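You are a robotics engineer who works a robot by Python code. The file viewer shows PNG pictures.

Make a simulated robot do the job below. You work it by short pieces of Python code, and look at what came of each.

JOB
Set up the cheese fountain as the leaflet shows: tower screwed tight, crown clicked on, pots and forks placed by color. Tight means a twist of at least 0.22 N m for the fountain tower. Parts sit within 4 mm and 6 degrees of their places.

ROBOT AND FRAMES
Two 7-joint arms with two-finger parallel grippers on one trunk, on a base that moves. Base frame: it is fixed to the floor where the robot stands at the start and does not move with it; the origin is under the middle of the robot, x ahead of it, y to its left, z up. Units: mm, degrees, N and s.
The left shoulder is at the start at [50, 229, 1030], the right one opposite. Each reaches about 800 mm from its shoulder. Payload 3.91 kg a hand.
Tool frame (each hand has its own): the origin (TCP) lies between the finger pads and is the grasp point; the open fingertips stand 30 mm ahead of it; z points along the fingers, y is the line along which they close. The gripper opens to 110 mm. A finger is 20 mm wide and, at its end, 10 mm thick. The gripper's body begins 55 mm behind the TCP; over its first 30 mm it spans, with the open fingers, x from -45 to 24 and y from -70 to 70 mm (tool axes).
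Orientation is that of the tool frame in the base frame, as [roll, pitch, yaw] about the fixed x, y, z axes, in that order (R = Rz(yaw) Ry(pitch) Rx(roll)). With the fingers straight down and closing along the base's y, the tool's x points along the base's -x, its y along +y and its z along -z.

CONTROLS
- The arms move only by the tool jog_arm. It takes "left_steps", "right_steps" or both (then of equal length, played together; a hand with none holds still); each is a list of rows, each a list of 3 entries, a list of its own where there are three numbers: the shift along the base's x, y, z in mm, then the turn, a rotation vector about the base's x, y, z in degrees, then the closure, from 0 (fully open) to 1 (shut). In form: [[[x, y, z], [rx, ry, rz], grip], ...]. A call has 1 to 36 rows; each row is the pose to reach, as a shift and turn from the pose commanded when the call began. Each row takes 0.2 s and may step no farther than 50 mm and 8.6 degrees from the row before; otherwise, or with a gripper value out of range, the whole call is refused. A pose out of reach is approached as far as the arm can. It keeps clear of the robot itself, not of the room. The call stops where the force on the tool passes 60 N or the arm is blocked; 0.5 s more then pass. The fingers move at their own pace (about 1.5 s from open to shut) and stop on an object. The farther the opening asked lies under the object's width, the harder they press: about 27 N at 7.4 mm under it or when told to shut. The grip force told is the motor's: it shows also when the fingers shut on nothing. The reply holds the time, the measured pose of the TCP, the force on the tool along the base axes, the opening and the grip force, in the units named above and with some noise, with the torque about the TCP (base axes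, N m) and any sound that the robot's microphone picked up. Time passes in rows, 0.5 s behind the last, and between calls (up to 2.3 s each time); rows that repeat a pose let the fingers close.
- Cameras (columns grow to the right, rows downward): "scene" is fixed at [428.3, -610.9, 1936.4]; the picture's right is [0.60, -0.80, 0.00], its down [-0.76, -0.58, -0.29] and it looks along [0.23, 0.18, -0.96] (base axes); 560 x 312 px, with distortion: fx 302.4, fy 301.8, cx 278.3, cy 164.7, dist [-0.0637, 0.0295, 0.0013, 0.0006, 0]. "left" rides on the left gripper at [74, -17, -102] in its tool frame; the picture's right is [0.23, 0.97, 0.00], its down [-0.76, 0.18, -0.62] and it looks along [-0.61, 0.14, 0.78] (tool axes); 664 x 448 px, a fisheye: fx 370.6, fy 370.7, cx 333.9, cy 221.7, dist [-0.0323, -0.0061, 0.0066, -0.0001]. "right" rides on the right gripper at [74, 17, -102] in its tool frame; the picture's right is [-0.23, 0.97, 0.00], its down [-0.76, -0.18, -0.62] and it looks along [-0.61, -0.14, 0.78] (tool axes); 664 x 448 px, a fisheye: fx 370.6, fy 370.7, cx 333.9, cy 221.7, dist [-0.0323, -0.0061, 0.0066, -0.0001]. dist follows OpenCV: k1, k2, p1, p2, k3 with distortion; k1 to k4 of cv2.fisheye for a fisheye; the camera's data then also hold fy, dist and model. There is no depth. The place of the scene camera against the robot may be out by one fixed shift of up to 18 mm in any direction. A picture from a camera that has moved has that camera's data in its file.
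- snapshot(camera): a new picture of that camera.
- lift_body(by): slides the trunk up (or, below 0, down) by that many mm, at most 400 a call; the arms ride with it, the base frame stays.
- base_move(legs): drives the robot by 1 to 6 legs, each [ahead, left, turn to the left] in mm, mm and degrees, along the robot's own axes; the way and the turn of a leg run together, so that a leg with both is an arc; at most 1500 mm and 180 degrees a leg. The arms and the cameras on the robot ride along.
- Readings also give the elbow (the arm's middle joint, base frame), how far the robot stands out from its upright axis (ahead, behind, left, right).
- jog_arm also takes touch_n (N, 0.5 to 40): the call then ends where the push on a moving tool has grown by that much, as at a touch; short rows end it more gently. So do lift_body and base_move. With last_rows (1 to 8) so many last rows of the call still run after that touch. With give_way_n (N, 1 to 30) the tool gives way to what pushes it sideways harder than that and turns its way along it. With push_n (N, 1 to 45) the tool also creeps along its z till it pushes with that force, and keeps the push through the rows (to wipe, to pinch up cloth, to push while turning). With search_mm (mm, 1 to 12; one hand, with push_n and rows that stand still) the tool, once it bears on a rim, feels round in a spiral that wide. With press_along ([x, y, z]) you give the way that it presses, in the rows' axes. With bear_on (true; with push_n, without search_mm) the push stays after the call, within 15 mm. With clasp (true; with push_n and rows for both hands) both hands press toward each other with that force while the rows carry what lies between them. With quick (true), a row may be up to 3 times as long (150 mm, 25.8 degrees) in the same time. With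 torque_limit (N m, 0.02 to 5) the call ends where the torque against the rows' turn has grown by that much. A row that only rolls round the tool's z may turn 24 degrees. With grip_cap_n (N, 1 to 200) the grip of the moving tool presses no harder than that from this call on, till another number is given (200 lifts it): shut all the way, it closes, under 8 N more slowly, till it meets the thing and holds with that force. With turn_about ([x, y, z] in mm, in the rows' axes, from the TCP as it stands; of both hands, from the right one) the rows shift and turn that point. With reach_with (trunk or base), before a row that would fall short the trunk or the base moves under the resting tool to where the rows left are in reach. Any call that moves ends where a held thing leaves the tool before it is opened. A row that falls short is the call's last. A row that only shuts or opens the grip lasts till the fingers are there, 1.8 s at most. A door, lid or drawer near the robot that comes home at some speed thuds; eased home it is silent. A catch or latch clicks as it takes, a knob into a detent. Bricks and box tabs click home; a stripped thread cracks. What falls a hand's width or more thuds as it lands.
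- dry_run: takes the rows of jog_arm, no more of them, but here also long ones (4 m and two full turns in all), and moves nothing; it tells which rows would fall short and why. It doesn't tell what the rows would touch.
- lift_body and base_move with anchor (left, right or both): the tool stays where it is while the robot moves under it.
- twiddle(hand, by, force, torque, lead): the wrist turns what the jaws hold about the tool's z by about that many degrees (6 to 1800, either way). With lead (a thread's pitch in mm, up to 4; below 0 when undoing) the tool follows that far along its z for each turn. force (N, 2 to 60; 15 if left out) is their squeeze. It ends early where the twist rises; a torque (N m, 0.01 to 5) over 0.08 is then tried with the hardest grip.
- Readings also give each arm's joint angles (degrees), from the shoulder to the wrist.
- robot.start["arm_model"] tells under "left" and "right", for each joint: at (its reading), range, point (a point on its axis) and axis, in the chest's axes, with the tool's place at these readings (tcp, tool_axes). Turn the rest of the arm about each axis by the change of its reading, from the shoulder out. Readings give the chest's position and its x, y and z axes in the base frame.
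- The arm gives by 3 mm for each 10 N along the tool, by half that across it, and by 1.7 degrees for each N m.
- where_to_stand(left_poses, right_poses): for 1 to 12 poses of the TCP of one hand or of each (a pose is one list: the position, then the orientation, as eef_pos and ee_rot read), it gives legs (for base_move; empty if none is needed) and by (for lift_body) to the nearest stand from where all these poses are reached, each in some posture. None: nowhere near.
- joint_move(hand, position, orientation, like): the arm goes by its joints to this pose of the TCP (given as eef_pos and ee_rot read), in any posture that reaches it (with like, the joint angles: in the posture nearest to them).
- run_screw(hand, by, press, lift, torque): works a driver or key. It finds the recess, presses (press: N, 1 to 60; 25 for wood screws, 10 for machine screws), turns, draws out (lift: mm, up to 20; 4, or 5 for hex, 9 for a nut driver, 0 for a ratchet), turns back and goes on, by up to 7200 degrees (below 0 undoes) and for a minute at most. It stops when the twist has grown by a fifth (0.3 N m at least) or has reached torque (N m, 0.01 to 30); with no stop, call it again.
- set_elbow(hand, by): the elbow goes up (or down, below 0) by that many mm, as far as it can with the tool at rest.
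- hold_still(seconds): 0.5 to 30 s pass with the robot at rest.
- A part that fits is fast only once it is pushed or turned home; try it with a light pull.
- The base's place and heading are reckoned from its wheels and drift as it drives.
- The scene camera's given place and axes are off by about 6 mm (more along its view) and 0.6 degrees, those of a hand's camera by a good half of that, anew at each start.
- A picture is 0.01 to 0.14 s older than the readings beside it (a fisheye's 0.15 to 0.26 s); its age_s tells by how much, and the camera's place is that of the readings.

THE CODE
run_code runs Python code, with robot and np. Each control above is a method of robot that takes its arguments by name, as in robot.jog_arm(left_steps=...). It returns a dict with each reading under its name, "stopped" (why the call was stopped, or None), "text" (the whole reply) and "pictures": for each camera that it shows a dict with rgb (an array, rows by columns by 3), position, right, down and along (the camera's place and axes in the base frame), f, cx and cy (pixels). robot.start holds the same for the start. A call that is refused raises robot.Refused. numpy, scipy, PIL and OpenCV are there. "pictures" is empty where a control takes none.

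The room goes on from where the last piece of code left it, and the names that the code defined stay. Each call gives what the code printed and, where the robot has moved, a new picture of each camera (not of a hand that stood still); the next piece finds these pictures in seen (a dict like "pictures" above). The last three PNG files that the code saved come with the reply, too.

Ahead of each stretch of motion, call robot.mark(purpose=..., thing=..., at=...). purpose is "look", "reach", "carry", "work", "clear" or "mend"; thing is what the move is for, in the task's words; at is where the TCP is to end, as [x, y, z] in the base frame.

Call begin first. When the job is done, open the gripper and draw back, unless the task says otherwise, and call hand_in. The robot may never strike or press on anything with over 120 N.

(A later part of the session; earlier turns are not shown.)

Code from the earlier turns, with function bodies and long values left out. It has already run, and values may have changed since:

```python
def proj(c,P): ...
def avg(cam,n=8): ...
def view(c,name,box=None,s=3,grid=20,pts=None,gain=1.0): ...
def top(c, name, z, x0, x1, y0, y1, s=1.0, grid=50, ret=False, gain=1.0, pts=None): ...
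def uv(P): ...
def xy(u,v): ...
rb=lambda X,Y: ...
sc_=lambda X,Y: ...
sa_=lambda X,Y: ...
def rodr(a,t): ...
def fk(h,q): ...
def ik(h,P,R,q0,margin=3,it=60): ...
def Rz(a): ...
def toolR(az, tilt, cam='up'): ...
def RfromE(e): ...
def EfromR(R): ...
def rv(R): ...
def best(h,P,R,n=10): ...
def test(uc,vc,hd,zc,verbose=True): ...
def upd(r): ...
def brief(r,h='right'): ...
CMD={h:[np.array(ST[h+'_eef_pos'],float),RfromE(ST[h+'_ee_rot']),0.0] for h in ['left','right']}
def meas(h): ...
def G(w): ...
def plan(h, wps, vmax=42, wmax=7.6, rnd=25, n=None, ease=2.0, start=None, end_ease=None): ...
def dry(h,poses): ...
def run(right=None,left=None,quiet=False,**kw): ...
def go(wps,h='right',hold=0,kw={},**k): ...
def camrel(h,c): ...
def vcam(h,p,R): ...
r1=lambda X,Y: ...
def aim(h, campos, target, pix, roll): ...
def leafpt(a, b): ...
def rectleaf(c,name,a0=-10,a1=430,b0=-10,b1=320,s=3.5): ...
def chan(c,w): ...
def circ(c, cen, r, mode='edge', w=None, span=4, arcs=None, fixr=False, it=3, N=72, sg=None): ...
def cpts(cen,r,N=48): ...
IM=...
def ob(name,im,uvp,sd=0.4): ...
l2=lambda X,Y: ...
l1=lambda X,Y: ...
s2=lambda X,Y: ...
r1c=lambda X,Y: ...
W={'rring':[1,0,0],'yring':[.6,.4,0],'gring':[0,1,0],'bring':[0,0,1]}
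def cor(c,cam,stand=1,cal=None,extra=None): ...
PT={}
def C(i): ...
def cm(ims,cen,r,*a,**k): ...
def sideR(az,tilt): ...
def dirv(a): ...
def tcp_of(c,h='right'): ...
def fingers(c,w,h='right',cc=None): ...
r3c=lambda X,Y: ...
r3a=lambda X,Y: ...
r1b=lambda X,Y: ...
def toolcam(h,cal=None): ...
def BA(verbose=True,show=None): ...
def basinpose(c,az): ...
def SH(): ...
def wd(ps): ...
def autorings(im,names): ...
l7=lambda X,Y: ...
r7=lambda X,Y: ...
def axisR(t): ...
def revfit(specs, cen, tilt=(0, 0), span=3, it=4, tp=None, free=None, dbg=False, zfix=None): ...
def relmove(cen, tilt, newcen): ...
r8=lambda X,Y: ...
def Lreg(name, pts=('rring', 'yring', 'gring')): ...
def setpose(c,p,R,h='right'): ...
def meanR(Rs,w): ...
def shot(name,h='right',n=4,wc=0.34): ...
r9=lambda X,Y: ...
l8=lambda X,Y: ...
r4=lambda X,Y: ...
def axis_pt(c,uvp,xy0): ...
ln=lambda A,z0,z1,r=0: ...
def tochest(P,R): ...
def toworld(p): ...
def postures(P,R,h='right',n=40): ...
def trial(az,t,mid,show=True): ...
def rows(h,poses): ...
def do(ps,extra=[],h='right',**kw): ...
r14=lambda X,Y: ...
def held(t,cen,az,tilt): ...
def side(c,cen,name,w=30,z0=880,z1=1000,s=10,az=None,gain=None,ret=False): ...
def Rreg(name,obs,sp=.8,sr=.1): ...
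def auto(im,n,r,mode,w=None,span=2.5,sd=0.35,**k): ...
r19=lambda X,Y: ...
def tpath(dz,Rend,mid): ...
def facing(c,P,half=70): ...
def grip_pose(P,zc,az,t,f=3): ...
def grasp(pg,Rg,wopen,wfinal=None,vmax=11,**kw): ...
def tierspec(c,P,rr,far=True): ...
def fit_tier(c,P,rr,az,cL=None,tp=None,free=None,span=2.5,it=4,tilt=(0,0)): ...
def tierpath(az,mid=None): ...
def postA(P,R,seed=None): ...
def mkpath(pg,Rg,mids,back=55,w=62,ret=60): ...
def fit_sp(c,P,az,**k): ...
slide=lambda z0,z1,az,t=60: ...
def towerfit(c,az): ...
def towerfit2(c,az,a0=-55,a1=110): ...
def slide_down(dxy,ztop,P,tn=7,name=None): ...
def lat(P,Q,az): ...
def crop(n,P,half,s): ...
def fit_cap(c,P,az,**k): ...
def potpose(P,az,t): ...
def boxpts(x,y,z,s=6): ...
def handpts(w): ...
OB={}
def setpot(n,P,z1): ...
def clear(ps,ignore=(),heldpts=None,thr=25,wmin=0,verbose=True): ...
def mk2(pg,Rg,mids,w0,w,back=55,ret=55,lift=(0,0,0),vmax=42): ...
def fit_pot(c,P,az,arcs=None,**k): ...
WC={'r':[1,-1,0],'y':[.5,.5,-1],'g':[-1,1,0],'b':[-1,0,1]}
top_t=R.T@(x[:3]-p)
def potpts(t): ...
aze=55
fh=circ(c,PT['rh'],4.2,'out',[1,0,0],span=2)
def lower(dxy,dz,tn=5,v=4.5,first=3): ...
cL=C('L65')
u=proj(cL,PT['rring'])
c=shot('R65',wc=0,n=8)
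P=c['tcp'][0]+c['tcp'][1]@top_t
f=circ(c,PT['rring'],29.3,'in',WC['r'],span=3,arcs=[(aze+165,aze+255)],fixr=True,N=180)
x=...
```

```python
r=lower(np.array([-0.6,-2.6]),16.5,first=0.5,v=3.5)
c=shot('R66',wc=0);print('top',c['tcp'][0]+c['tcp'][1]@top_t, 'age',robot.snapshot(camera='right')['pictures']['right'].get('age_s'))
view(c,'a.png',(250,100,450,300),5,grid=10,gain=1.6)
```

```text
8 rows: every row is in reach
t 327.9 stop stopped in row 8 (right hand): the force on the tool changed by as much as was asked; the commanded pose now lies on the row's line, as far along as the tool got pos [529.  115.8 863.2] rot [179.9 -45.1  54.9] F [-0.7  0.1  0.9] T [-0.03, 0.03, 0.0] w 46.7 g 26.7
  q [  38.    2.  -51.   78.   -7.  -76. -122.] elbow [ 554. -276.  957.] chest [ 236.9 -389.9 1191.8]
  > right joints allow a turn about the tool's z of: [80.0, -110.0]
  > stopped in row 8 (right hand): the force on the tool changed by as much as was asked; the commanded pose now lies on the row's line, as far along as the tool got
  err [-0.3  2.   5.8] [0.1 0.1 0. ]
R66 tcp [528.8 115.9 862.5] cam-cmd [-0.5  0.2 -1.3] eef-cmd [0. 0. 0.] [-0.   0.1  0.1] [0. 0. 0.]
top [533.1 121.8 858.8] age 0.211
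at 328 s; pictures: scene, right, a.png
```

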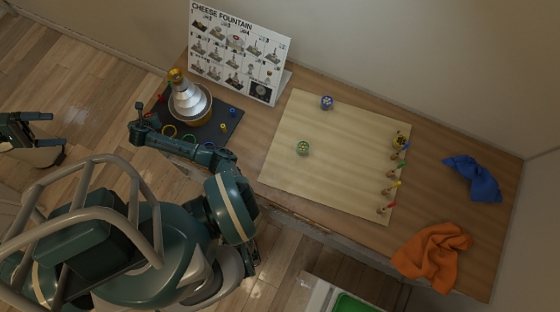

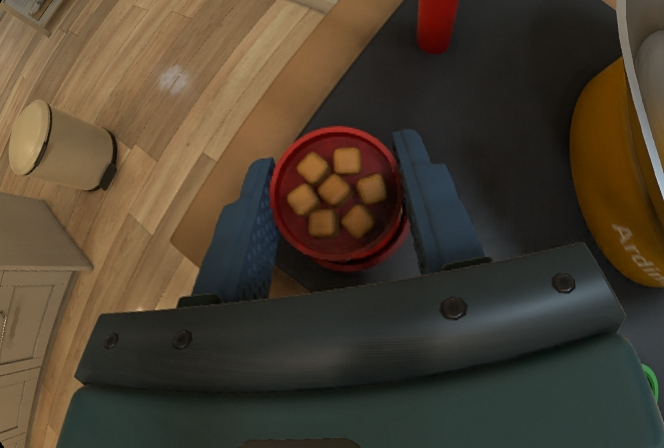

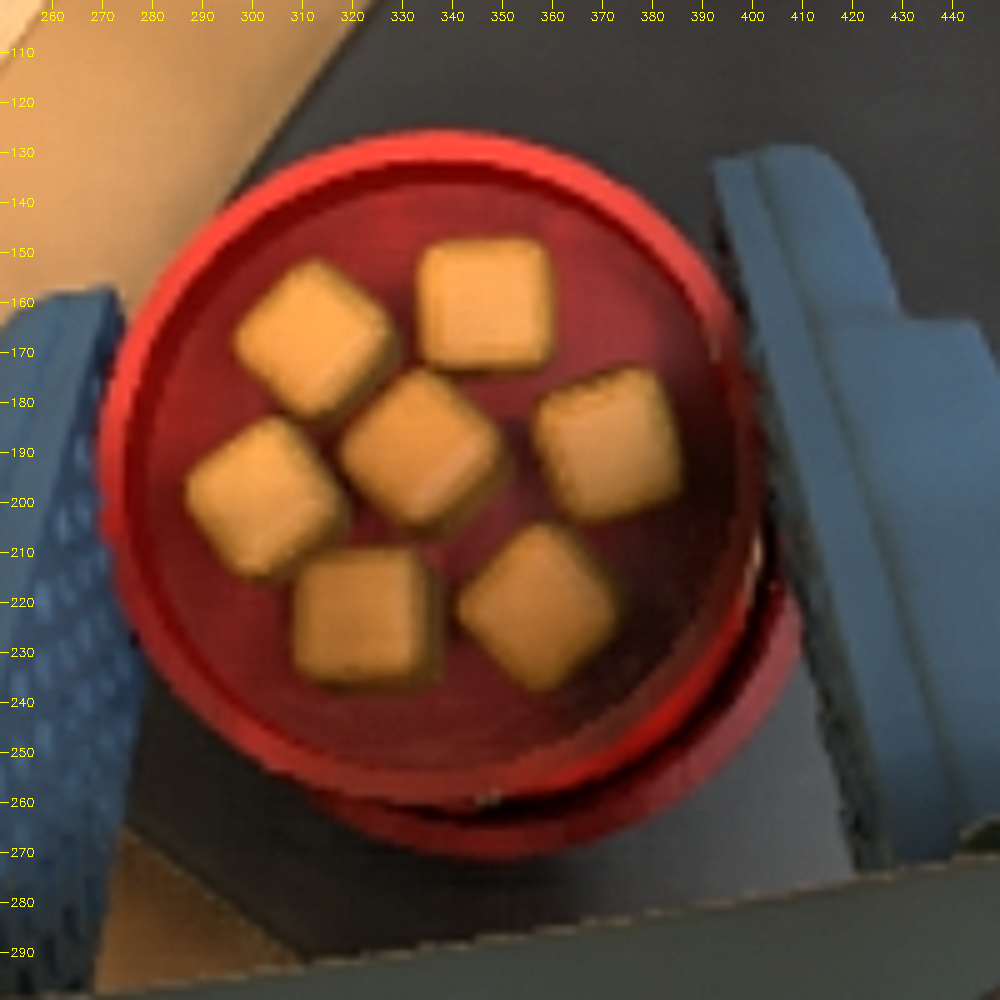

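```python
for n in ['R62','R63']:
    f=circ(C(n),PT['bfh'],4.5,'out',None if False else [1,1,1],span=2.5);print(n,f['cen'],f['r'],f['res'])
    f=circ(C(n),PT['bfh'],11,'edge',None,span=2.5);print(n,f['cen'],f['r'],f['res'])
fy2=circ(C('R63'),PT['ypot'],23.4,'ridge',W['yring'],span=3);print(fy2['cen'],fy2['r'])
for n in IM:
    if n[0]!='R': continue
    c_=C(n);o=[]
    for k in 'bgyr':
        for nm,P in ((k+'h',PT[k+'fh']),(k+'T',np.r_[PT[k+'fh'][:2],957])):
            u=proj(c_,P);d=P-c_['position']
            if 5<u[0]<659 and 5<u[1]<(330-u[0]*0.13) and d@c_['along']>0 and np.linalg.norm(d)<450: o.append((nm,int(np.linalg.norm(d))))
    if o: print(n,c_['position'].round(),o)
for az,t in [(-58,55),(-62,55),(-65,55),(-65,50),(-68,55)]:
    pg,Rg=potpose(PT['ypot'],az,t);print(az,t,wd([(pg,Rg,0)]),end=' ');clear([(pg-k*Rg[:,2],Rg,G(56)) for k in (60,40,20,0)],ignore=['rpot','ypot'])
```

```text
R62 [ 999.4 -744.1  859. ] 4.304661432635488 0.1448627440744814
R62 [ 999.3 -745.   859. ] 11.11682957198398 0.05941267069097833
R63 [ 998.3 -744.9  859. ] 4.315107128166065 0.17590610419164854
R63 [ 997.7 -745.8  859. ] 11.166504434449507 0.06330818390071613
[1058.5 -731.9  853.3] 23.36688838628198
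R3 [ 743. -492. 1009.] [('bh', 390)]
R9 [ 762. -651.  997.] [('gh', 244), ('yh', 217)]
R14 [1043. -682. 1124.] [('bh', 275), ('bT', 183)]
R19 [1091. -417. 1152.] [('bh', 448)]
R29 [ 883. -608.  976.] [('bh', 214), ('yh', 217), ('rh', 254)]
R30 [ 908. -652.  950.] [('bh', 158), ('gh', 146), ('yh', 173)]
R42 [ 974. -558. 1009.] [('bh', 241)]
R50 [ 763. -660. 1032.] [('rh', 232)]
R54 [ 827. -706. 1020.] [('yh', 184), ('rh', 198)]
R55 [ 850. -732.  974.] [('yh', 129), ('rh', 155)]
R62 [1020. -643. 1020.] [('bh', 191)]
R63 [1051. -663.  982.] [('bh', 156)]
-58 55 [575] clear {('bfh', 'fing'): (1.5, 3), ('bfork', 'fing'): (1.5, 3), ('peg', 'fing'): (13.0, 3), ('bfork', 'body'): (14.2, 3), ('floor', 'fing'): (19.5, 3)}
-62 55 [583] clear {('bfork', 'fing'): (2.5, 2), ('bfh', 'fing'): (2.8, 3), ('peg', 'fing'): (13.4, 3), ('bfork', 'body'): (17.8, 3), ('floor', 'fing'): (19.5, 3)}
-65 55 [589] clear {('bfork', 'fing'): (3.1, 2.5), ('bfh', 'fing'): (3.6, 3), ('peg', 'fing'): (12.4, 3), ('floor', 'fing'): (19.5, 3), ('bfork', 'body'): (20.2, 3)}
-65 50 [590] clear {('bfork', 'fing'): (3.1, 2), ('bfh', 'fing'): (3.6, 3), ('peg', 'fing'): (13.1, 3), ('bfork', 'body'): (15.0, 3), ('floor', 'fing'): (18.6, 3)}
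-68 55 [595] clear {('bfork', 'fing'): (3.6, 3), ('bfh', 'fing'): (4.2, 3), ('peg', 'fing'): (11.6, 3), ('floor', 'fing'): (19.5, 3), ('bfork', 'body'): (22.4, 3)}
at 328 s; pictures: none, as the robot has not moved
```

```python
setpot('rpot',PT['rring'],857);OB['bfh']=[(999.3,-745,11.3,800,860)]
def hold(ps,n=2): return ps+[ps[-1]]*n
p0,R0c,_=CMD['right'];z=R0c[:,2]
azp,tp_=-62,55
pg,Rg=potpose(PT['ypot'],azp,tp_)
ps=mk2(pg,Rg,[(np.array([522,-50,925.]),toolR(48,45)),(np.array([635,-170,930.]),toolR(33,46)),(np.array([820,-290,935.]),toolR(5,48)),(np.array([980,-530,935.]),toolR(-38,53))],w0=60,w=58,ret=45,lift=(0,0,12))
ps=hold(ps)
print(len(ps),wd(ps));clear(ps)
d=dry('right',ps+[(pg,Rg,G(58))])
if 'every row' in d['text']:
    robot.mark(purpose='clear',thing='red pot',at=(p0-45*z).tolist())
    run(right=[(p0,R0c,G(60))],quiet=True)
    robot.mark(purpose='reach',thing='yellow pot',at=pg.tolist())
    r=run(right=ps);c=shot('R67')
    fy=circ(c,PT['ypot'],23.35,'ridge',W['yring'],span=3);print(fy['cen'],fy['r'],fy['res'])
    f=circ(c,PT['bfh'],11,'edge',None,span=2.5);print(f['cen'],f['r'],f['res'])
    view(c,'a.png',s=2,pts=np.r_[fy['pts'],f['pts']])
    IM['L67']=('left',1,avg('left',8));cL=C('L67');u=proj(cL,PT['rring']);view(cL,'b.png',(u[0]-70,u[1]-70,u[0]+70,u[1]+50),5,gain=1.4)
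```

```text
30 [493, 475, 444, 407, 370, 335, 310, 288, 269, 255, 252, 254, 261, 272, 287, 299, 309, 323, 340, 361, 385, 411, 437, 464, 493, 522, 539, 544, 544, 544]
clear {('rpot', 'fing'): (5.1, 0.5), ('bfork', 'fing'): (10.5, 27), ('rring', 'fing'): (13.7, 0), ('bfh', 'fing'): (16.3, 29), ('ypot', 'fing'): (20.6, 27), ('fountain', 'fing'): (23.1, 3.5)}
31 rows: every row is in reach
t 334.6 stop None pos [1035.1 -684.6  885.1] rot [179.9 -54.8 -62. ] F [ 0.  -0.2  0.7] T [0.04, 0.01, 0.02] w 57.7 g 0.0
  q [-23.  57.  37.  61.   4. -78. -91.] elbow [ 674. -620. 1038.] chest [ 237.  -389.8 1191.4]
  > right joints allow a turn about the tool's z of: [310.0, -100.0]
  err [ 0.3 -0.9 -2.3] [ 0.1  0.1 -0.1]
R67 tcp [1035.2 -683.8  885.6] cam-cmd [ 0.9  0.6 -3. ] eef-cmd [ 0.3 -0.9 -2.3] [ 0.2  0.1 -0.2] [ 0.1  0.1 -0.1]
[1059.1 -731.3  853.3] 23.456220883037382 0.07217084451822409
[ 998.  -745.2  859. ] 11.109339736740719 0.06663402141478514
at 335 s; pictures: scene, right, a.png, b.png
```

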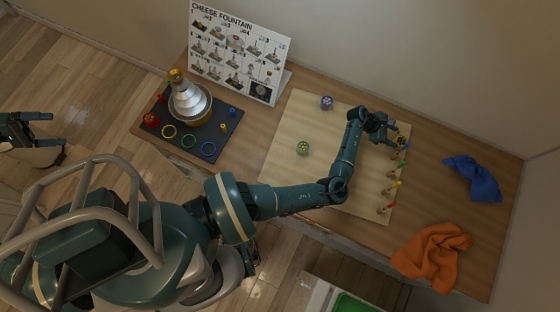

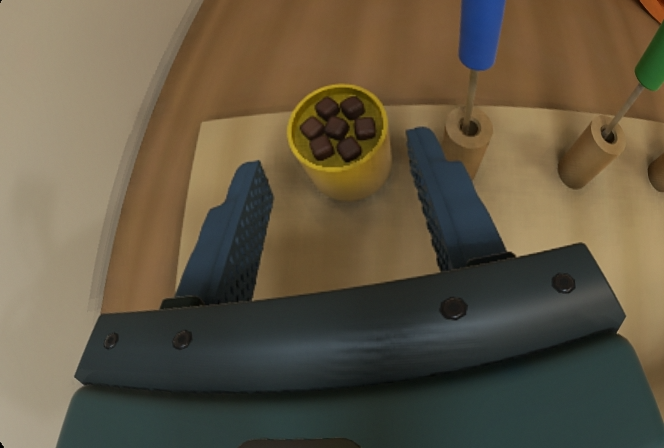

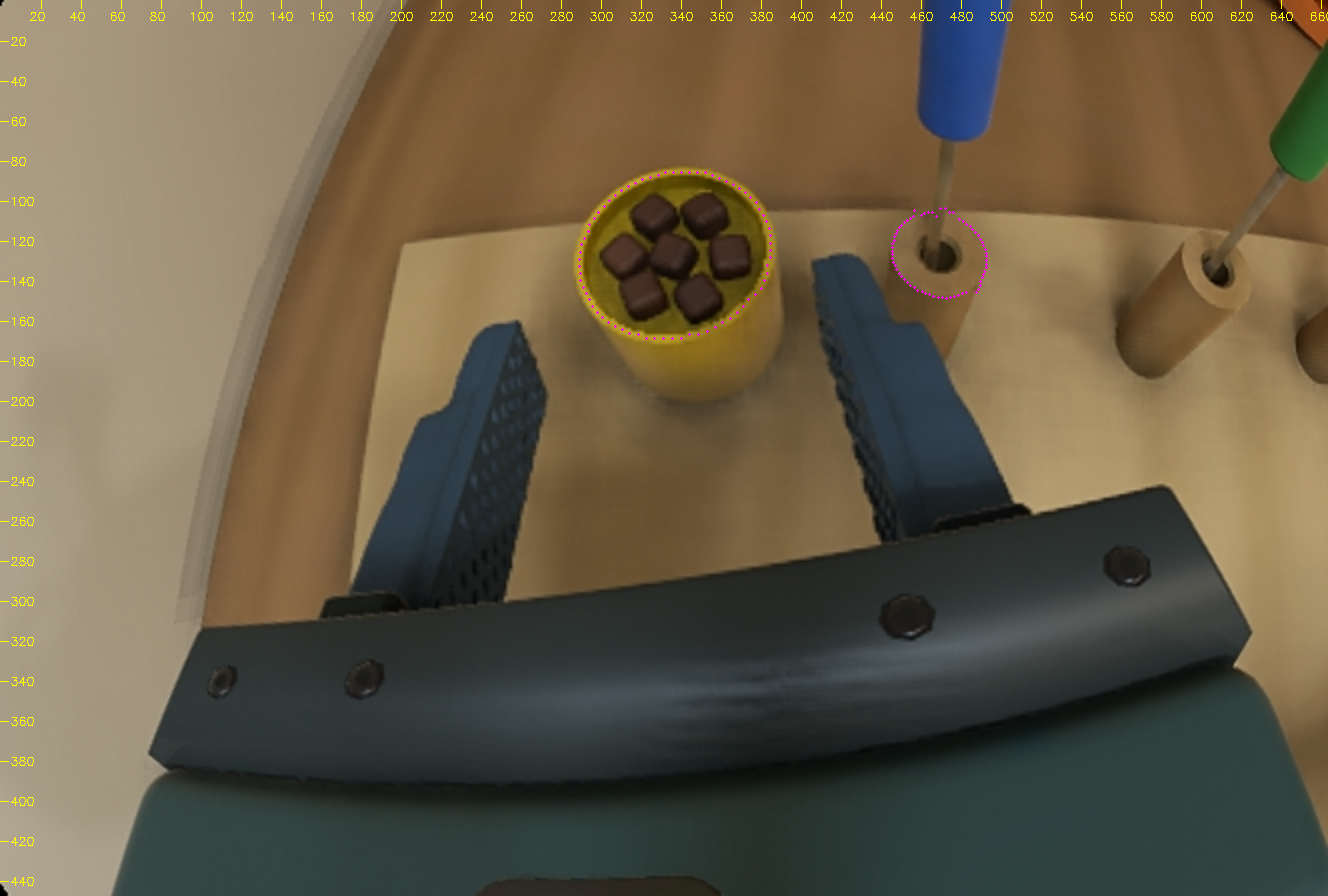

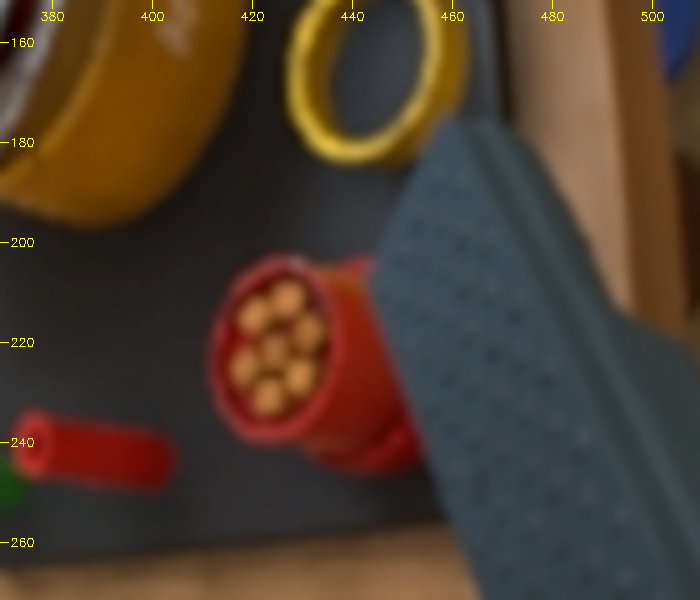

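```python
PT['ypot']=fy['cen'].copy();setpot('ypot',PT['ypot'],853.5);OB['bfh']=[(998,-745.2,11.3,800,860)]
pg,Rg=potpose(PT['ypot'],azp,tp_);pg=pg-[0.2,-0.1,-1.8]
clear([(pg,Rg,G(56))])
robot.mark(purpose='reach',thing='yellow pot',at=pg.tolist())
r=grasp(pg,Rg,57);c=shot('R68',wc=0)
def fit_pot(c,P,az,k,near=(120,240),**kw):
    wi={'r':[1,0,0],'y':[.6,.4,0],'g':[0,1,0],'b':[0,0,1]}[k]
    return revfit([(c,0,24.5,'in',WC[k],[(az-60,az+60)]),(c,0,22.45,'out',wi,None)],P,span=1.5,it=5,tp=0.01,zfix=0.01,**kw)
x,e=fit_pot(c,PT['ypot'],azp,'y',free={'ro':[(0,'r')],'ri':[(1,'r')]})
view(c,'a.png',(250,100,430,280),5,pts=np.vstack(e))
```

```text
clear {('bfork', 'fing'): (1.5, 0), ('ypot', 'fing'): (3.4, 0), ('bfh', 'fing'): (5.1, 0), ('peg', 'fing'): (14.8, 0), ('bfork', 'body'): (18.4, 0), ('floor', 'fing'): (21.3, 0)}
12 rows: every row is in reach
t 337.6 stop None pos [1056.2 -722.7  855.7] rot [179.9 -54.8 -62. ] F [0.5 0.9 0.1] T [-0.01, 0.0, -0.02] w 46.6 g 26.9
  q [-14.  60.  30.  43.   3. -65. -92.] elbow [ 693. -600. 1042.] chest [ 237.  -389.8 1191.3]
  > right joints allow a turn about the tool's z of: [290.0, -100.0]
  err [ 1.3  0.9 -2. ] [ 0.1  0.1 -0.1]
R68 tcp [1056.5 -722.7  855.6] cam-cmd [ 2.   0.8 -2.1] eef-cmd [ 1.3  0.9 -2. ] [ 0.2  0.2 -0.1] [ 0.1  0.1 -0.1]
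fit [1060.  -729.5  853.3] tilt [ 0. -0.] {'ro': np.float64(-0.02), 'ri': np.float64(-0.08)} res [(30, 0.09), (89, 0.22)]
at 338 s; pictures: scene, right, a.png
```

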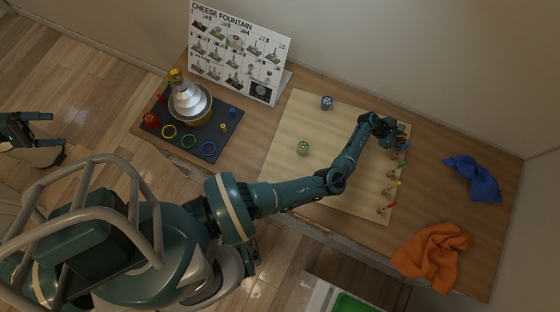

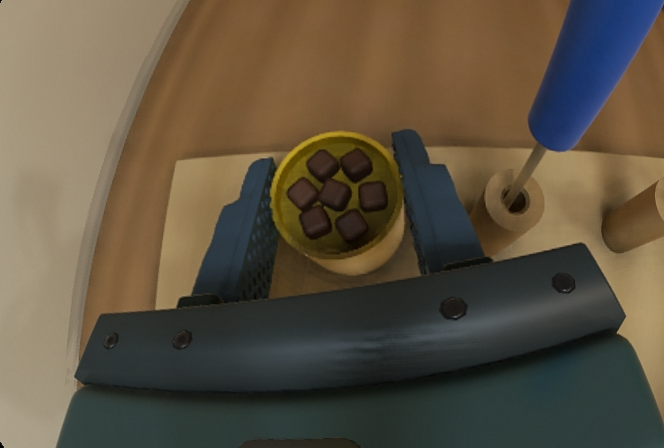

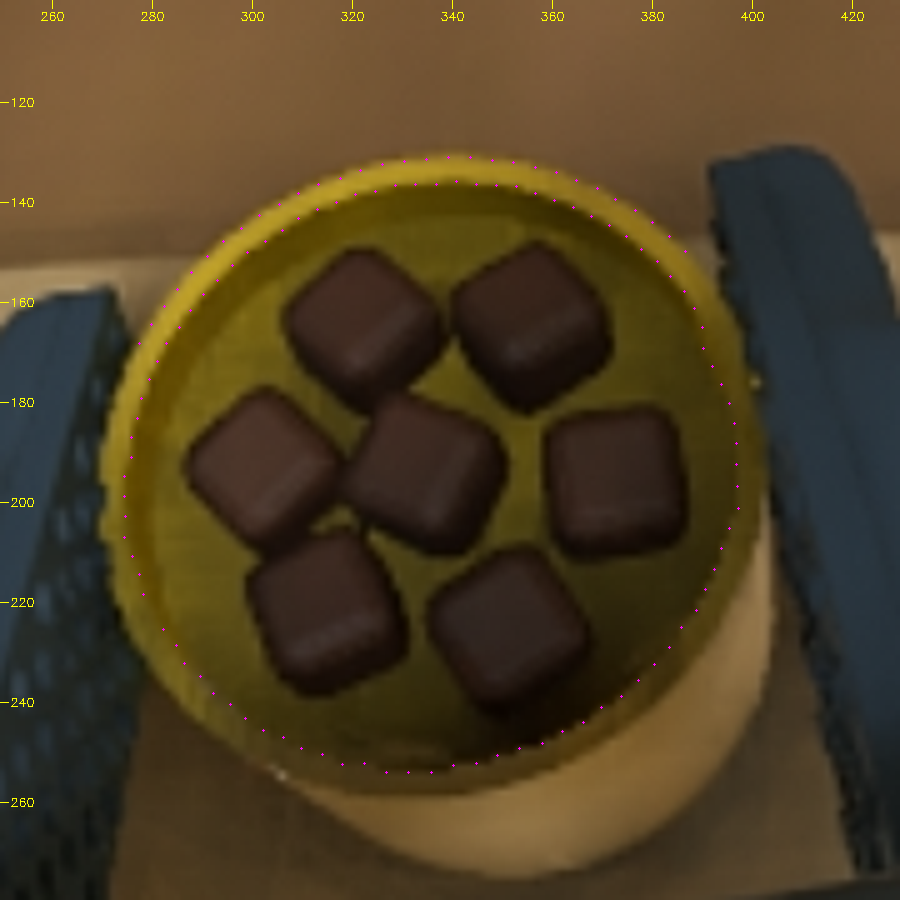

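```python
p,R=c['tcp'];top_t=R.T@(x[:3]-p);print(top_t)
p0,R0c,_=CMD['right'];del OB['ypot']
aze=30
pe,Re=held(top_t,np.r_[PT['yring'][:2],827.7+11+46],aze,tp_)
ps=plan('right',[(p0+[3,8,16],R0c),(p0+[-10,55,55],R0c),(np.array([985,-520,935.]),toolR(-38,tp_)),(np.array([820,-280,935.]),toolR(2,tp_)),(np.array([630,-150,930.]),toolR(27,tp_)),(np.array([535,-55,912.]),toolR(aze,tp_)),(pe+[-8,-20,9],Re),(pe,Re)],vmax=38,wmax=7,rnd=20,ease=3,end_ease=4)
ps=hold(ps)
print(len(ps),wd(ps));o=clear(ps,heldpts=potpts(tp_),wmin=47)
clear([(pe-[0,0,k],Re,G(58)) for k in (0,14,27)])
d=dry('right',ps+[(pe-[0,0,30],Re,1)])
if 'every row' in d['text'] and min(v[0] for v in o.values())>4:
    robot.mark(purpose='carry',thing='yellow pot',at=(pe-[0,0,27]).tolist())
    r=run(right=ps);c=shot('R69',wc=0)
    P=c['tcp'][0]+c['tcp'][1]@top_t;print(P)
    f=circ(c,PT['yring'],29.3,'in',WC['y'],span=3,arcs=[(aze+150,aze+250)],fixr=True,N=180);print(f['cen'],f['res'],f['n'])
    x,e=fit_pot(c,P,aze,'y')
    view(c,'a.png',(250,100,450,310),5,grid=10,pts=np.r_[f['pts'],proj(c,cpts(x[:3]-[0,0,46],24))],gain=1.3)
```

```text
[2.5 0.2 7.5]
32 [578, 570, 554, 530, 502, 474, 449, 425, 401, 378, 358, 340, 326, 314, 306, 297, 286, 278, 273, 272, 275, 284, 304, 328, 354, 386, 417, 439, 451, 455, 455, 455]
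clear {('bfork', 'fing'): (7.8, 0), ('fountain', 'fing'): (10.0, 29), ('yring', 'held'): (10.7, 29), ('bfh', 'fing'): (11.4, 0), ('yh', 'held'): (17.7, 20.5), ('peg', 'fing'): (18.2, 0), ('bfork', 'body'): (21.5, 0), ('peg', 'held'): (23.3, 1), ('bfork', 'held'): (23.8, 0), ('fountain', 'held'): (24.0, 29), ('gring', 'held'): (24.4, 26)}
clear {('yring', 'fing'): (6.7, 2), ('fountain', 'fing'): (7.1, 0), ('rpot', 'fing'): (19.1, 2), ('rring', 'fing'): (19.9, 2), ('floor', 'fing'): (23.5, 2)}
33 rows: every row is in reach
t 344.1 stop None pos [535.8  30.6 885.4] rot [-179.9  -54.7   29.7] F [-0.1  0.7 -0.8] T [0.03, 0.06, 0.0] w 46.6 g 26.7
  q [  24.   -3.  -47.   91.  -38.  -94. -110.] elbow [ 505. -314.  916.] chest [ 238.2 -389.7 1192. ]
  > right joints allow a turn about the tool's z of: [20.0, -140.0]
  err [ 0.2  0.3 -1.5] [-0.1  0.3 -0.2]
R69 tcp [536.2  30.6 885.3] cam-cmd [ 0.9  0.2 -1.7] eef-cmd [ 0.2  0.3 -1.5] [-0.   0.3 -0.1] [-0.1  0.3 -0.2]
[542.9  34.2 883. ]
[543.1  31.2 827.5] 0.6018195894943084 47
fit [542.9  34.2 883. ] tilt [-0.  0.] {} res [(30, 0.14), (90, 0.26)]
at 344 s; pictures: scene, right, a.png
```

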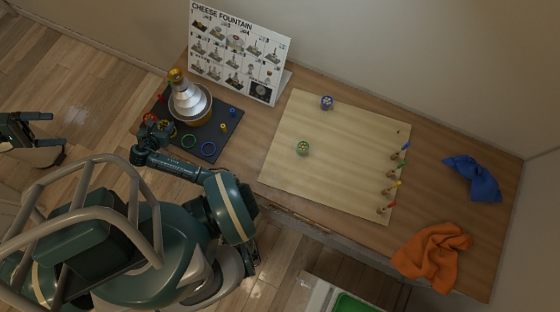

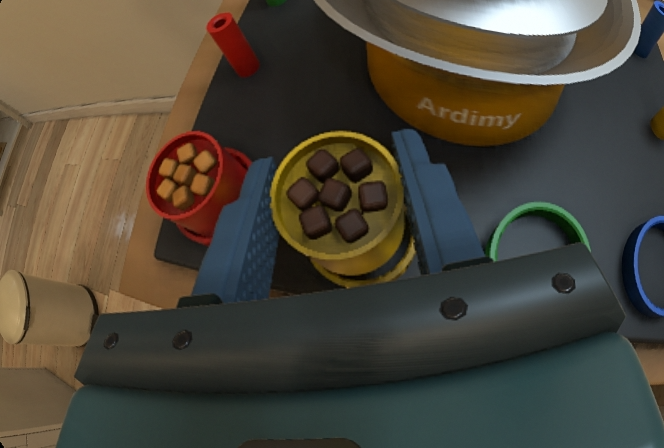

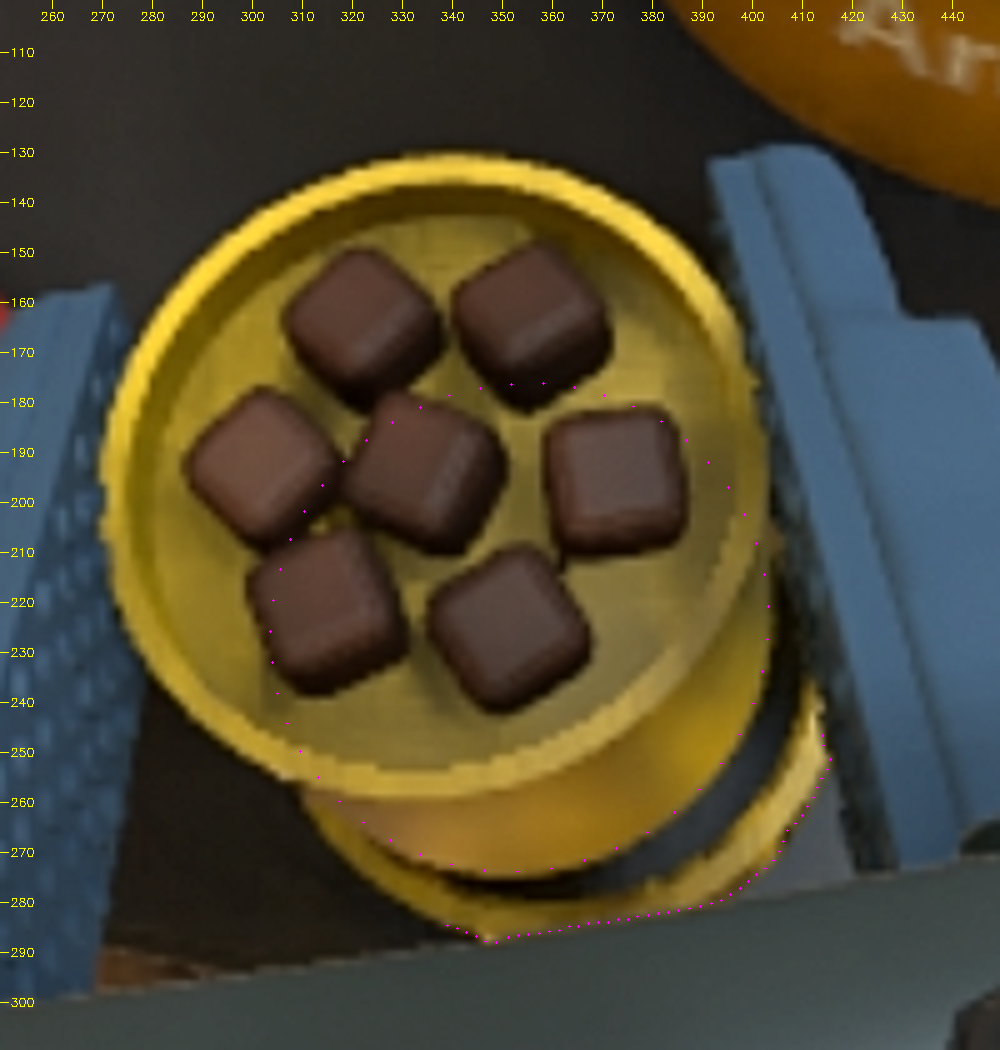

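```python
def visarcs(c,cen,r,a0,a1,test):
    th=np.arange(a0,a1,2.);m=proj(c,np.array(cen)+r*np.c_[np.cos(np.radians(th)),np.sin(np.radians(th)),0*th])
    ok=np.array([test(u) for u in m]);return [(t,t+1.9) for t in th[ok]]
bodyy=lambda u:np.interp(u[0],[100,270,350,450,580],[313,299,288,271,243])
test=lambda u:(u[1]<bodyy(u)-5) and (u[0]<392+(u[1]-130)*0.2-4) and np.hypot(u[0]-336,u[1]-195)>71
ar=visarcs(c,[542.5,32.5,827.5],29.3,aze+110,aze+290,test)
f=circ(c,[542.5,32.5,827.5],29.3,'in',WC['y'],span=2.5,arcs=ar,fixr=True,N=180);print(f['cen'],f['res'],f['n'])
f2=circ(c,f['cen'],29.3,'in',WC['y'],span=2.5,arcs=ar,N=180);print(f2['cen'],f2['r'],f2['res'])
g=circ(c,PT['gring'],29.3,'in',WC['g'],span=2.5,arcs=[(aze-50,aze+70)],fixr=True,N=180);print('gring off',g['cen']-PT['gring'],g['res'])
fh=circ(c,PT['rh'],4.2,'out',[1,0,0],span=2);print('rh',fh['cen']-PT['rh'],fh['r'])
rp=circ(c,np.r_[PT['rring'][:2],857],23.35,'ridge',[1,-1,0],span=3);print('rpot',rp['cen'],rp['r'])
view(c,'a.png',(290,200,600,310),4,grid=10,pts=np.r_[f['pts'],g['pts'],proj(c,cpts(PT['yring'],29.3))],gain=1.3)
```

```text
[543.1  31.2 827.5] 0.13525750203079667 33
[543.8  31.6 827.5] 29.847600922934394 0.058385567459271925
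gring off [ 1.5 -3.2  0. ] 0.05801448857378766
rh [ 0.6 -1.6  0. ] 3.9337248984525126
rpot [534.1 123.4 857. ] 23.498949830851004
at 344 s; pictures: a.png
```

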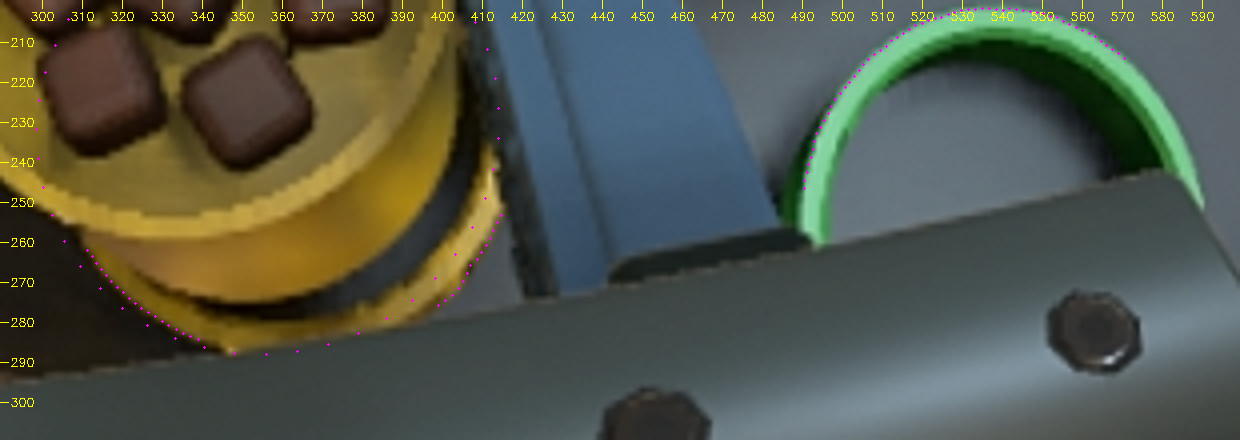

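```python
r=lower(np.array([0.4,-2.5]),29)
c=shot('R70',wc=0);print('top',c['tcp'][0]+c['tcp'][1]@top_t)
view(c,'a.png',(250,100,450,300),5,grid=10,gain=1.3)
```

```text
9 rows: every row is in reach
t 346.4 stop stopped in row 9 (right hand): the force on the tool changed by as much as was asked; the commanded pose now lies on the row's line, as far along as the tool got pos [537.3  28.2 862. ] rot [-179.9  -55.1   29.7] F [-1.2 -0.8  1.7] T [-0.01, 0.02, -0.01] w 46.6 g 27.5
  q [  23.   -2.  -47.   88.  -38.  -92. -107.] elbow [ 502. -326.  911.] chest [ 238.1 -389.9 1192. ]
  > right joints allow a turn about the tool's z of: [30.0, -140.0]
  > stopped in row 9 (right hand): the force on the tool changed by as much as was asked; the commanded pose now lies on the row's line, as far along as the tool got
  err [1.3 0.4 4.1] [ 0.1 -0.1 -0.2]
R70 tcp [537.6  28.3 861.3] cam-cmd [ 0.5  0.2 -1.5] eef-cmd [0. 0. 0.] [-0.   0.3  0.2] [0. 0. 0.]
top [544.3  32.  859. ]
at 346 s; pictures: scene, right, a.png
```

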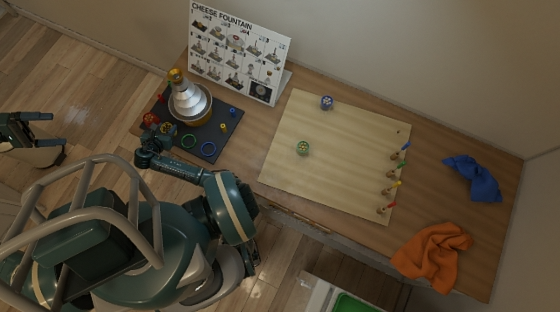

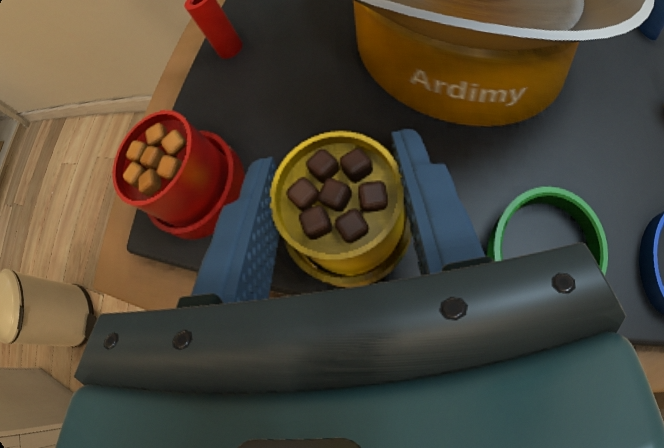

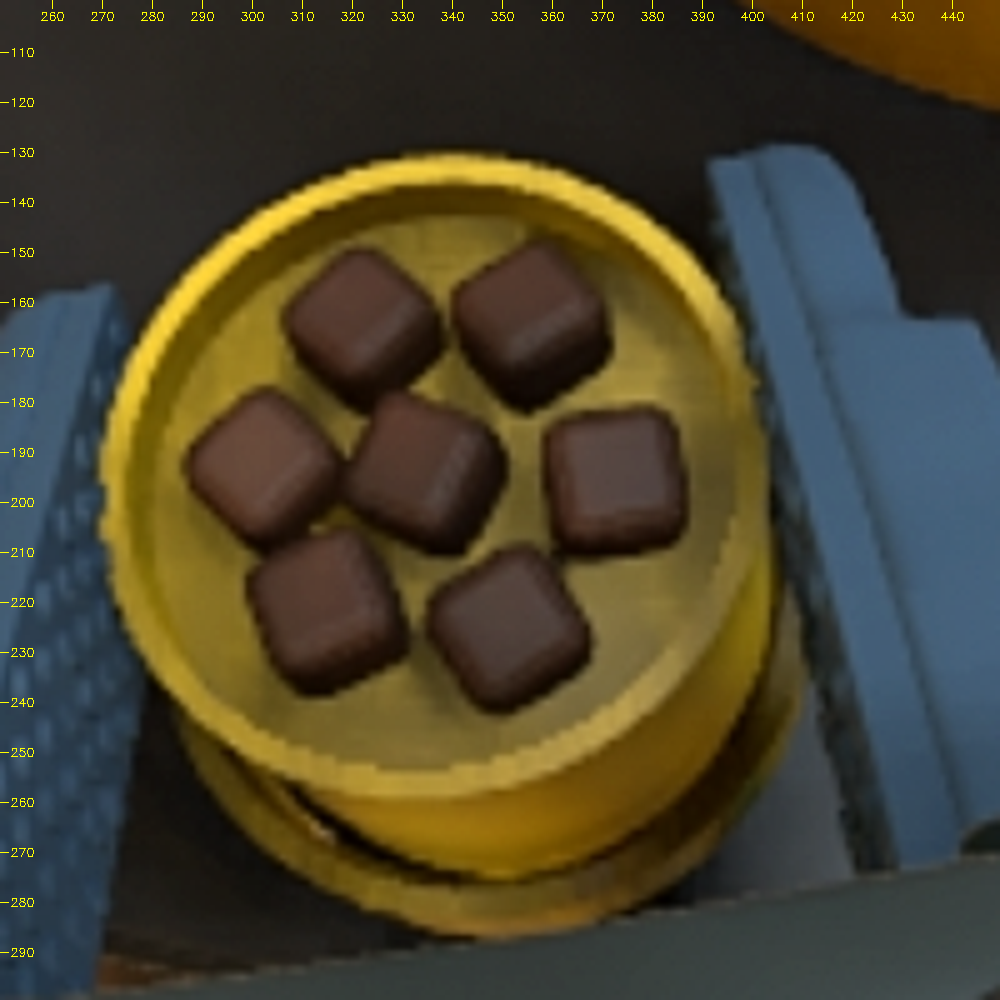

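```python
setpot('rpot',PT['rring'],859);setpot('ypot',PT['yring'],859)
p0,R0c,_=CMD['right'];z=R0c[:,2]
azp,tp_=42,46
pg,Rg=potpose(PT['gpot'],azp,tp_)
ps=mk2(pg,Rg,[(np.array([535,-85,920.]),toolR(36,52)),(np.array([650,-170,925.]),toolR(40,48)),(np.array([765,-290,925.]),toolR(42,46))],w0=59,w=62,ret=42,lift=(0,0,14))
ps=hold(ps)
print(len(ps),wd(ps));o=clear(ps)
d=dry('right',ps+[(pg,Rg,G(58))])
if 'every row' in d['text'] and min(v[0] for v in o.values())>3:
    robot.mark(purpose='clear',thing='yellow pot',at=(p0-42*z).tolist())
    run(right=[(p0,R0c,G(59))],quiet=True)
    robot.mark(purpose='reach',thing='green pot',at=pg.tolist())
    r=run(right=ps);c=shot('R71')
    fy=circ(c,PT['gpot'],23.35,'ridge',[-.5,1,0],span=4);print(fy['cen'],fy['r'],fy['res'])
    view(c,'a.png',(220,40,460,260),4,pts=fy['pts'])
```

```text
21 [461, 446, 413, 367, 324, 295, 272, 255, 243, 237, 238, 246, 244, 239, 241, 250, 265, 279, 284, 284, 284]
clear {('ypot', 'fing'): (1.7, 0.5), ('fountain', 'fing'): (10.2, 0), ('yring', 'fing'): (14.9, 0), ('gpot', 'fing'): (22.4, 20), ('rpot', 'fing'): (23.0, 0)}
22 rows: every row is in reach
at 346 s; pictures: scene
```

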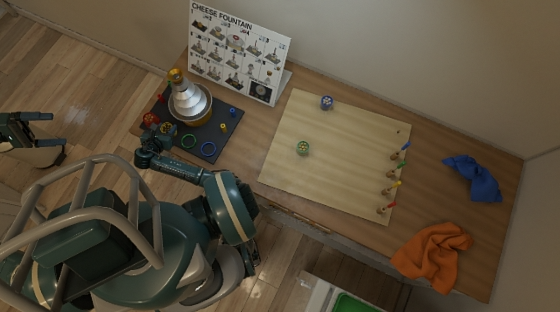

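```python
setpot('ypot',[544.3,32],859)
ps=mk2(pg,Rg,[(np.array([535,-80,925.]),toolR(36,52)),(np.array([650,-165,925.]),toolR(40,48)),(np.array([770,-290,925.]),toolR(42,46))],w0=59,w=62,ret=50,lift=(0,0,18))
ps=hold(ps)
print(len(ps),wd(ps));o=clear(ps)
d=dry('right',ps+[(pg,Rg,G(58))])
if 'every row' in d['text'] and min(v[0] for v in o.values())>3:
    robot.mark(purpose='clear',thing='yellow pot',at=(p0-50*z).tolist())
    run(right=[(p0,R0c,G(59))],quiet=True)
    robot.mark(purpose='reach',thing='green pot',at=pg.tolist())
    r=run(right=ps);c=shot('R71')
    fy=circ(c,PT['gpot'],23.35,'ridge',[-.5,1,0],span=4);print(fy['cen'],fy['r'],fy['res'])
    view(c,'a.png',(220,40,460,260),4,pts=fy['pts'])
```

```text
22 [461, 448, 421, 379, 336, 305, 282, 264, 251, 242, 239, 244, 251, 246, 241, 243, 251, 266, 279, 284, 284, 284]
clear {('ypot', 'fing'): (4.8, 0), ('fountain', 'fing'): (10.0, 0), ('yring', 'fing'): (14.8, 0), ('gpot', 'fing'): (22.4, 21), ('rpot', 'fing'): (22.8, 0)}
23 rows: every row is in reach
t 352.0 stop None pos [ 769.9 -470.8  893.9] rot [-179.7  -46.1   42.1] F [0.5 0.3 0.4] T [0.01, 0.01, 0.0] w 61.5 g 0.0
  q [ -0. 118. -89. 131. -60. -51. -16.] elbow [ 712. -588. 1320.] chest [ 237.7 -389.6 1194.8]
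  > right joints allow a turn about the tool's z of: [310.0, -170.0]
  err [-1.3 -0.9 -1.4] [0.2 0.1 0.3]
R71 tcp [ 770.7 -470.1  894.1] cam-cmd [-0.3  0.2 -2.3] eef-cmd [-1.3 -0.9 -1.4] [0.1 0.2 0.3] [0.2 0.1 0.3]
[ 806.8 -439.   853.3] 23.346524751532442 0.0895521372004211
at 352 s; pictures: scene, right, a.png
```

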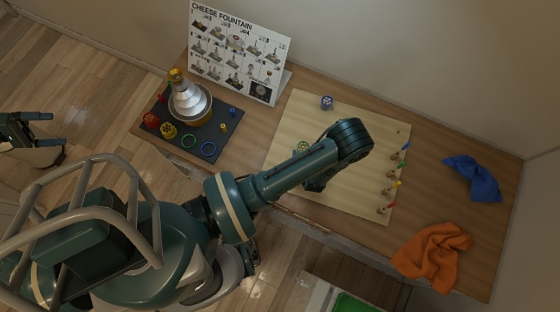

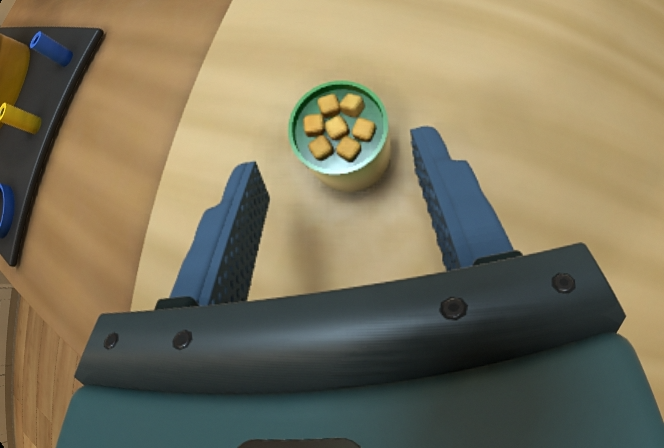

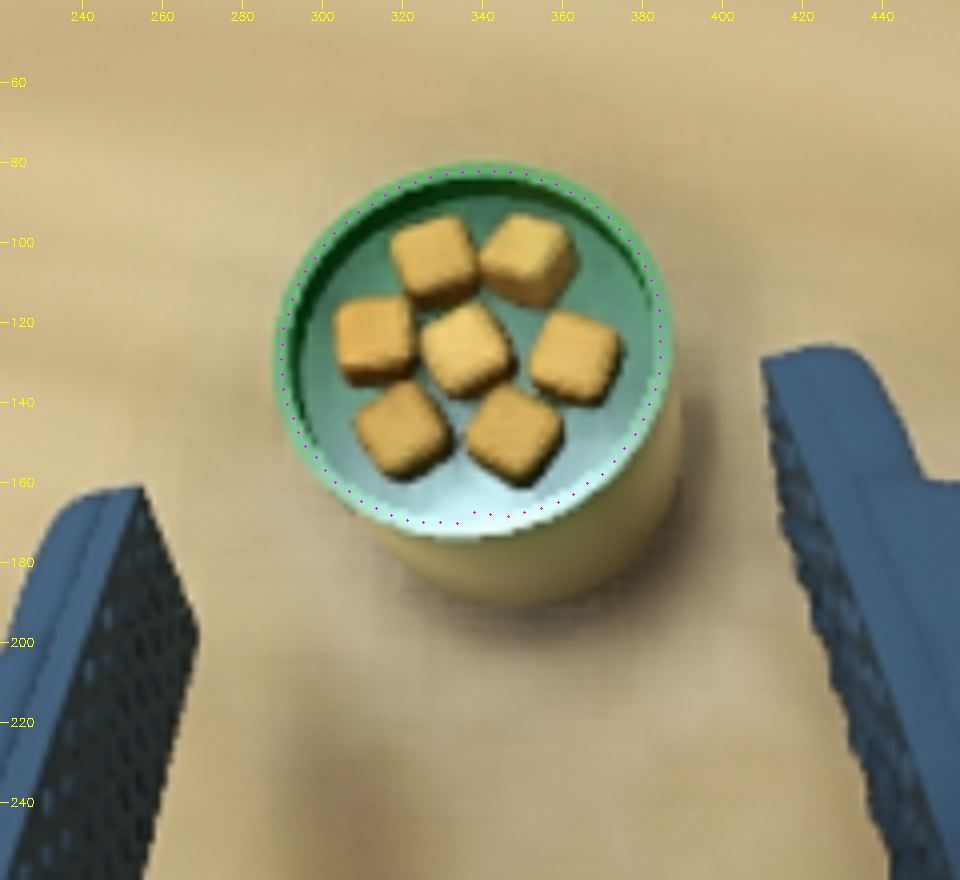

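```python
PT['gpot']=fy['cen'].copy()
pg,Rg=potpose(PT['gpot'],azp,tp_);pg=pg-[-0.5,-0.2,-1.3]
robot.mark(purpose='reach',thing='green pot',at=pg.tolist())
r=grasp(pg,Rg,58);c=shot('R72',wc=0)
x,e=revfit([(c,0,24.5,'in',[-1,1,0],[(azp-60,azp+60)]),(c,0,22.45,'out',[0,1,0],[(azp-100,azp+130)])],PT['gpot'],span=1.5,it=5,tp=0.01,zfix=0.01)
view(c,'a.png',(250,100,430,280),5,pts=np.vstack(e))
p,R=c['tcp'];top_t=R.T@(x[:3]-p);print(top_t)
p0,R0c,_=CMD['right'];OB.pop('gpot',None)
aze=45
pe,Re=held(top_t,np.r_[PT['gring'][:2],827.7+11+46],aze,tp_)
ps=plan('right',[(p0+[-2,8,40],R0c),(np.array([770,-290,932.]),toolR(43,tp_)),(np.array([630,-160,925.]),toolR(aze,tp_)),(pe+[14,-22,12],Re),(pe,Re)],vmax=38,wmax=7,rnd=20,ease=3,end_ease=4)
ps=hold(ps)
print(len(ps),wd(ps));o=clear(ps,heldpts=potpts(tp_),wmin=47)
clear([(pe-[0,0,k],Re,G(58)) for k in (0,14,27)])
d=dry('right',ps+[(pe-[0,0,30],Re,1)])
```

```text
12 rows: every row is in reach
t 354.9 stop None pos [ 801.9 -444.8  858.7] rot [179.9 -46.   42.5] F [ 0.7  0.  -0.2] T [0.0, -0.02, 0.01] w 46.8 g 27.3
  q [  1. 110. -82. 124. -52. -46. -21.] elbow [ 725. -594. 1287.] chest [ 237.7 -389.6 1194.8]
  > right joints allow a turn about the tool's z of: [330.0, -180.0]
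  err [ 0.2 -1.   0.3] [-0.1 -0.   0.4]
R72 tcp [ 802.  -445.2  858. ] cam-cmd [ 0.3 -1.8 -1.1] eef-cmd [ 0.2 -1.   0.3] [-0.1 -0.   0.4] [-0.1 -0.   0.4]
fit [ 807.1 -440.9  853.3] tilt [0. 0.] {} res [(30, 0.11), (58, 0.11)]
[1.3 0.3 8. ]
20 [319, 307, 290, 275, 264, 257, 251, 243, 237, 235, 238, 247, 264, 287, 309, 327, 338, 342, 342, 342]
clear {('gring', 'held'): (10.7, 17), ('yh', 'held'): (15.8, 11), ('fountain', 'fing'): (22.0, 17), ('bring', 'held'): (23.5, 14.5), ('fountain', 'held'): (23.6, 16)}
clear {('gring', 'fing'): (6.4, 2), ('fountain', 'fing'): (22.0, 0), ('ypot', 'fing'): (22.9, 1), ('floor', 'fing'): (23.3, 2)}
21 rows: every row is in reach
at 355 s; pictures: scene, right, a.png
```

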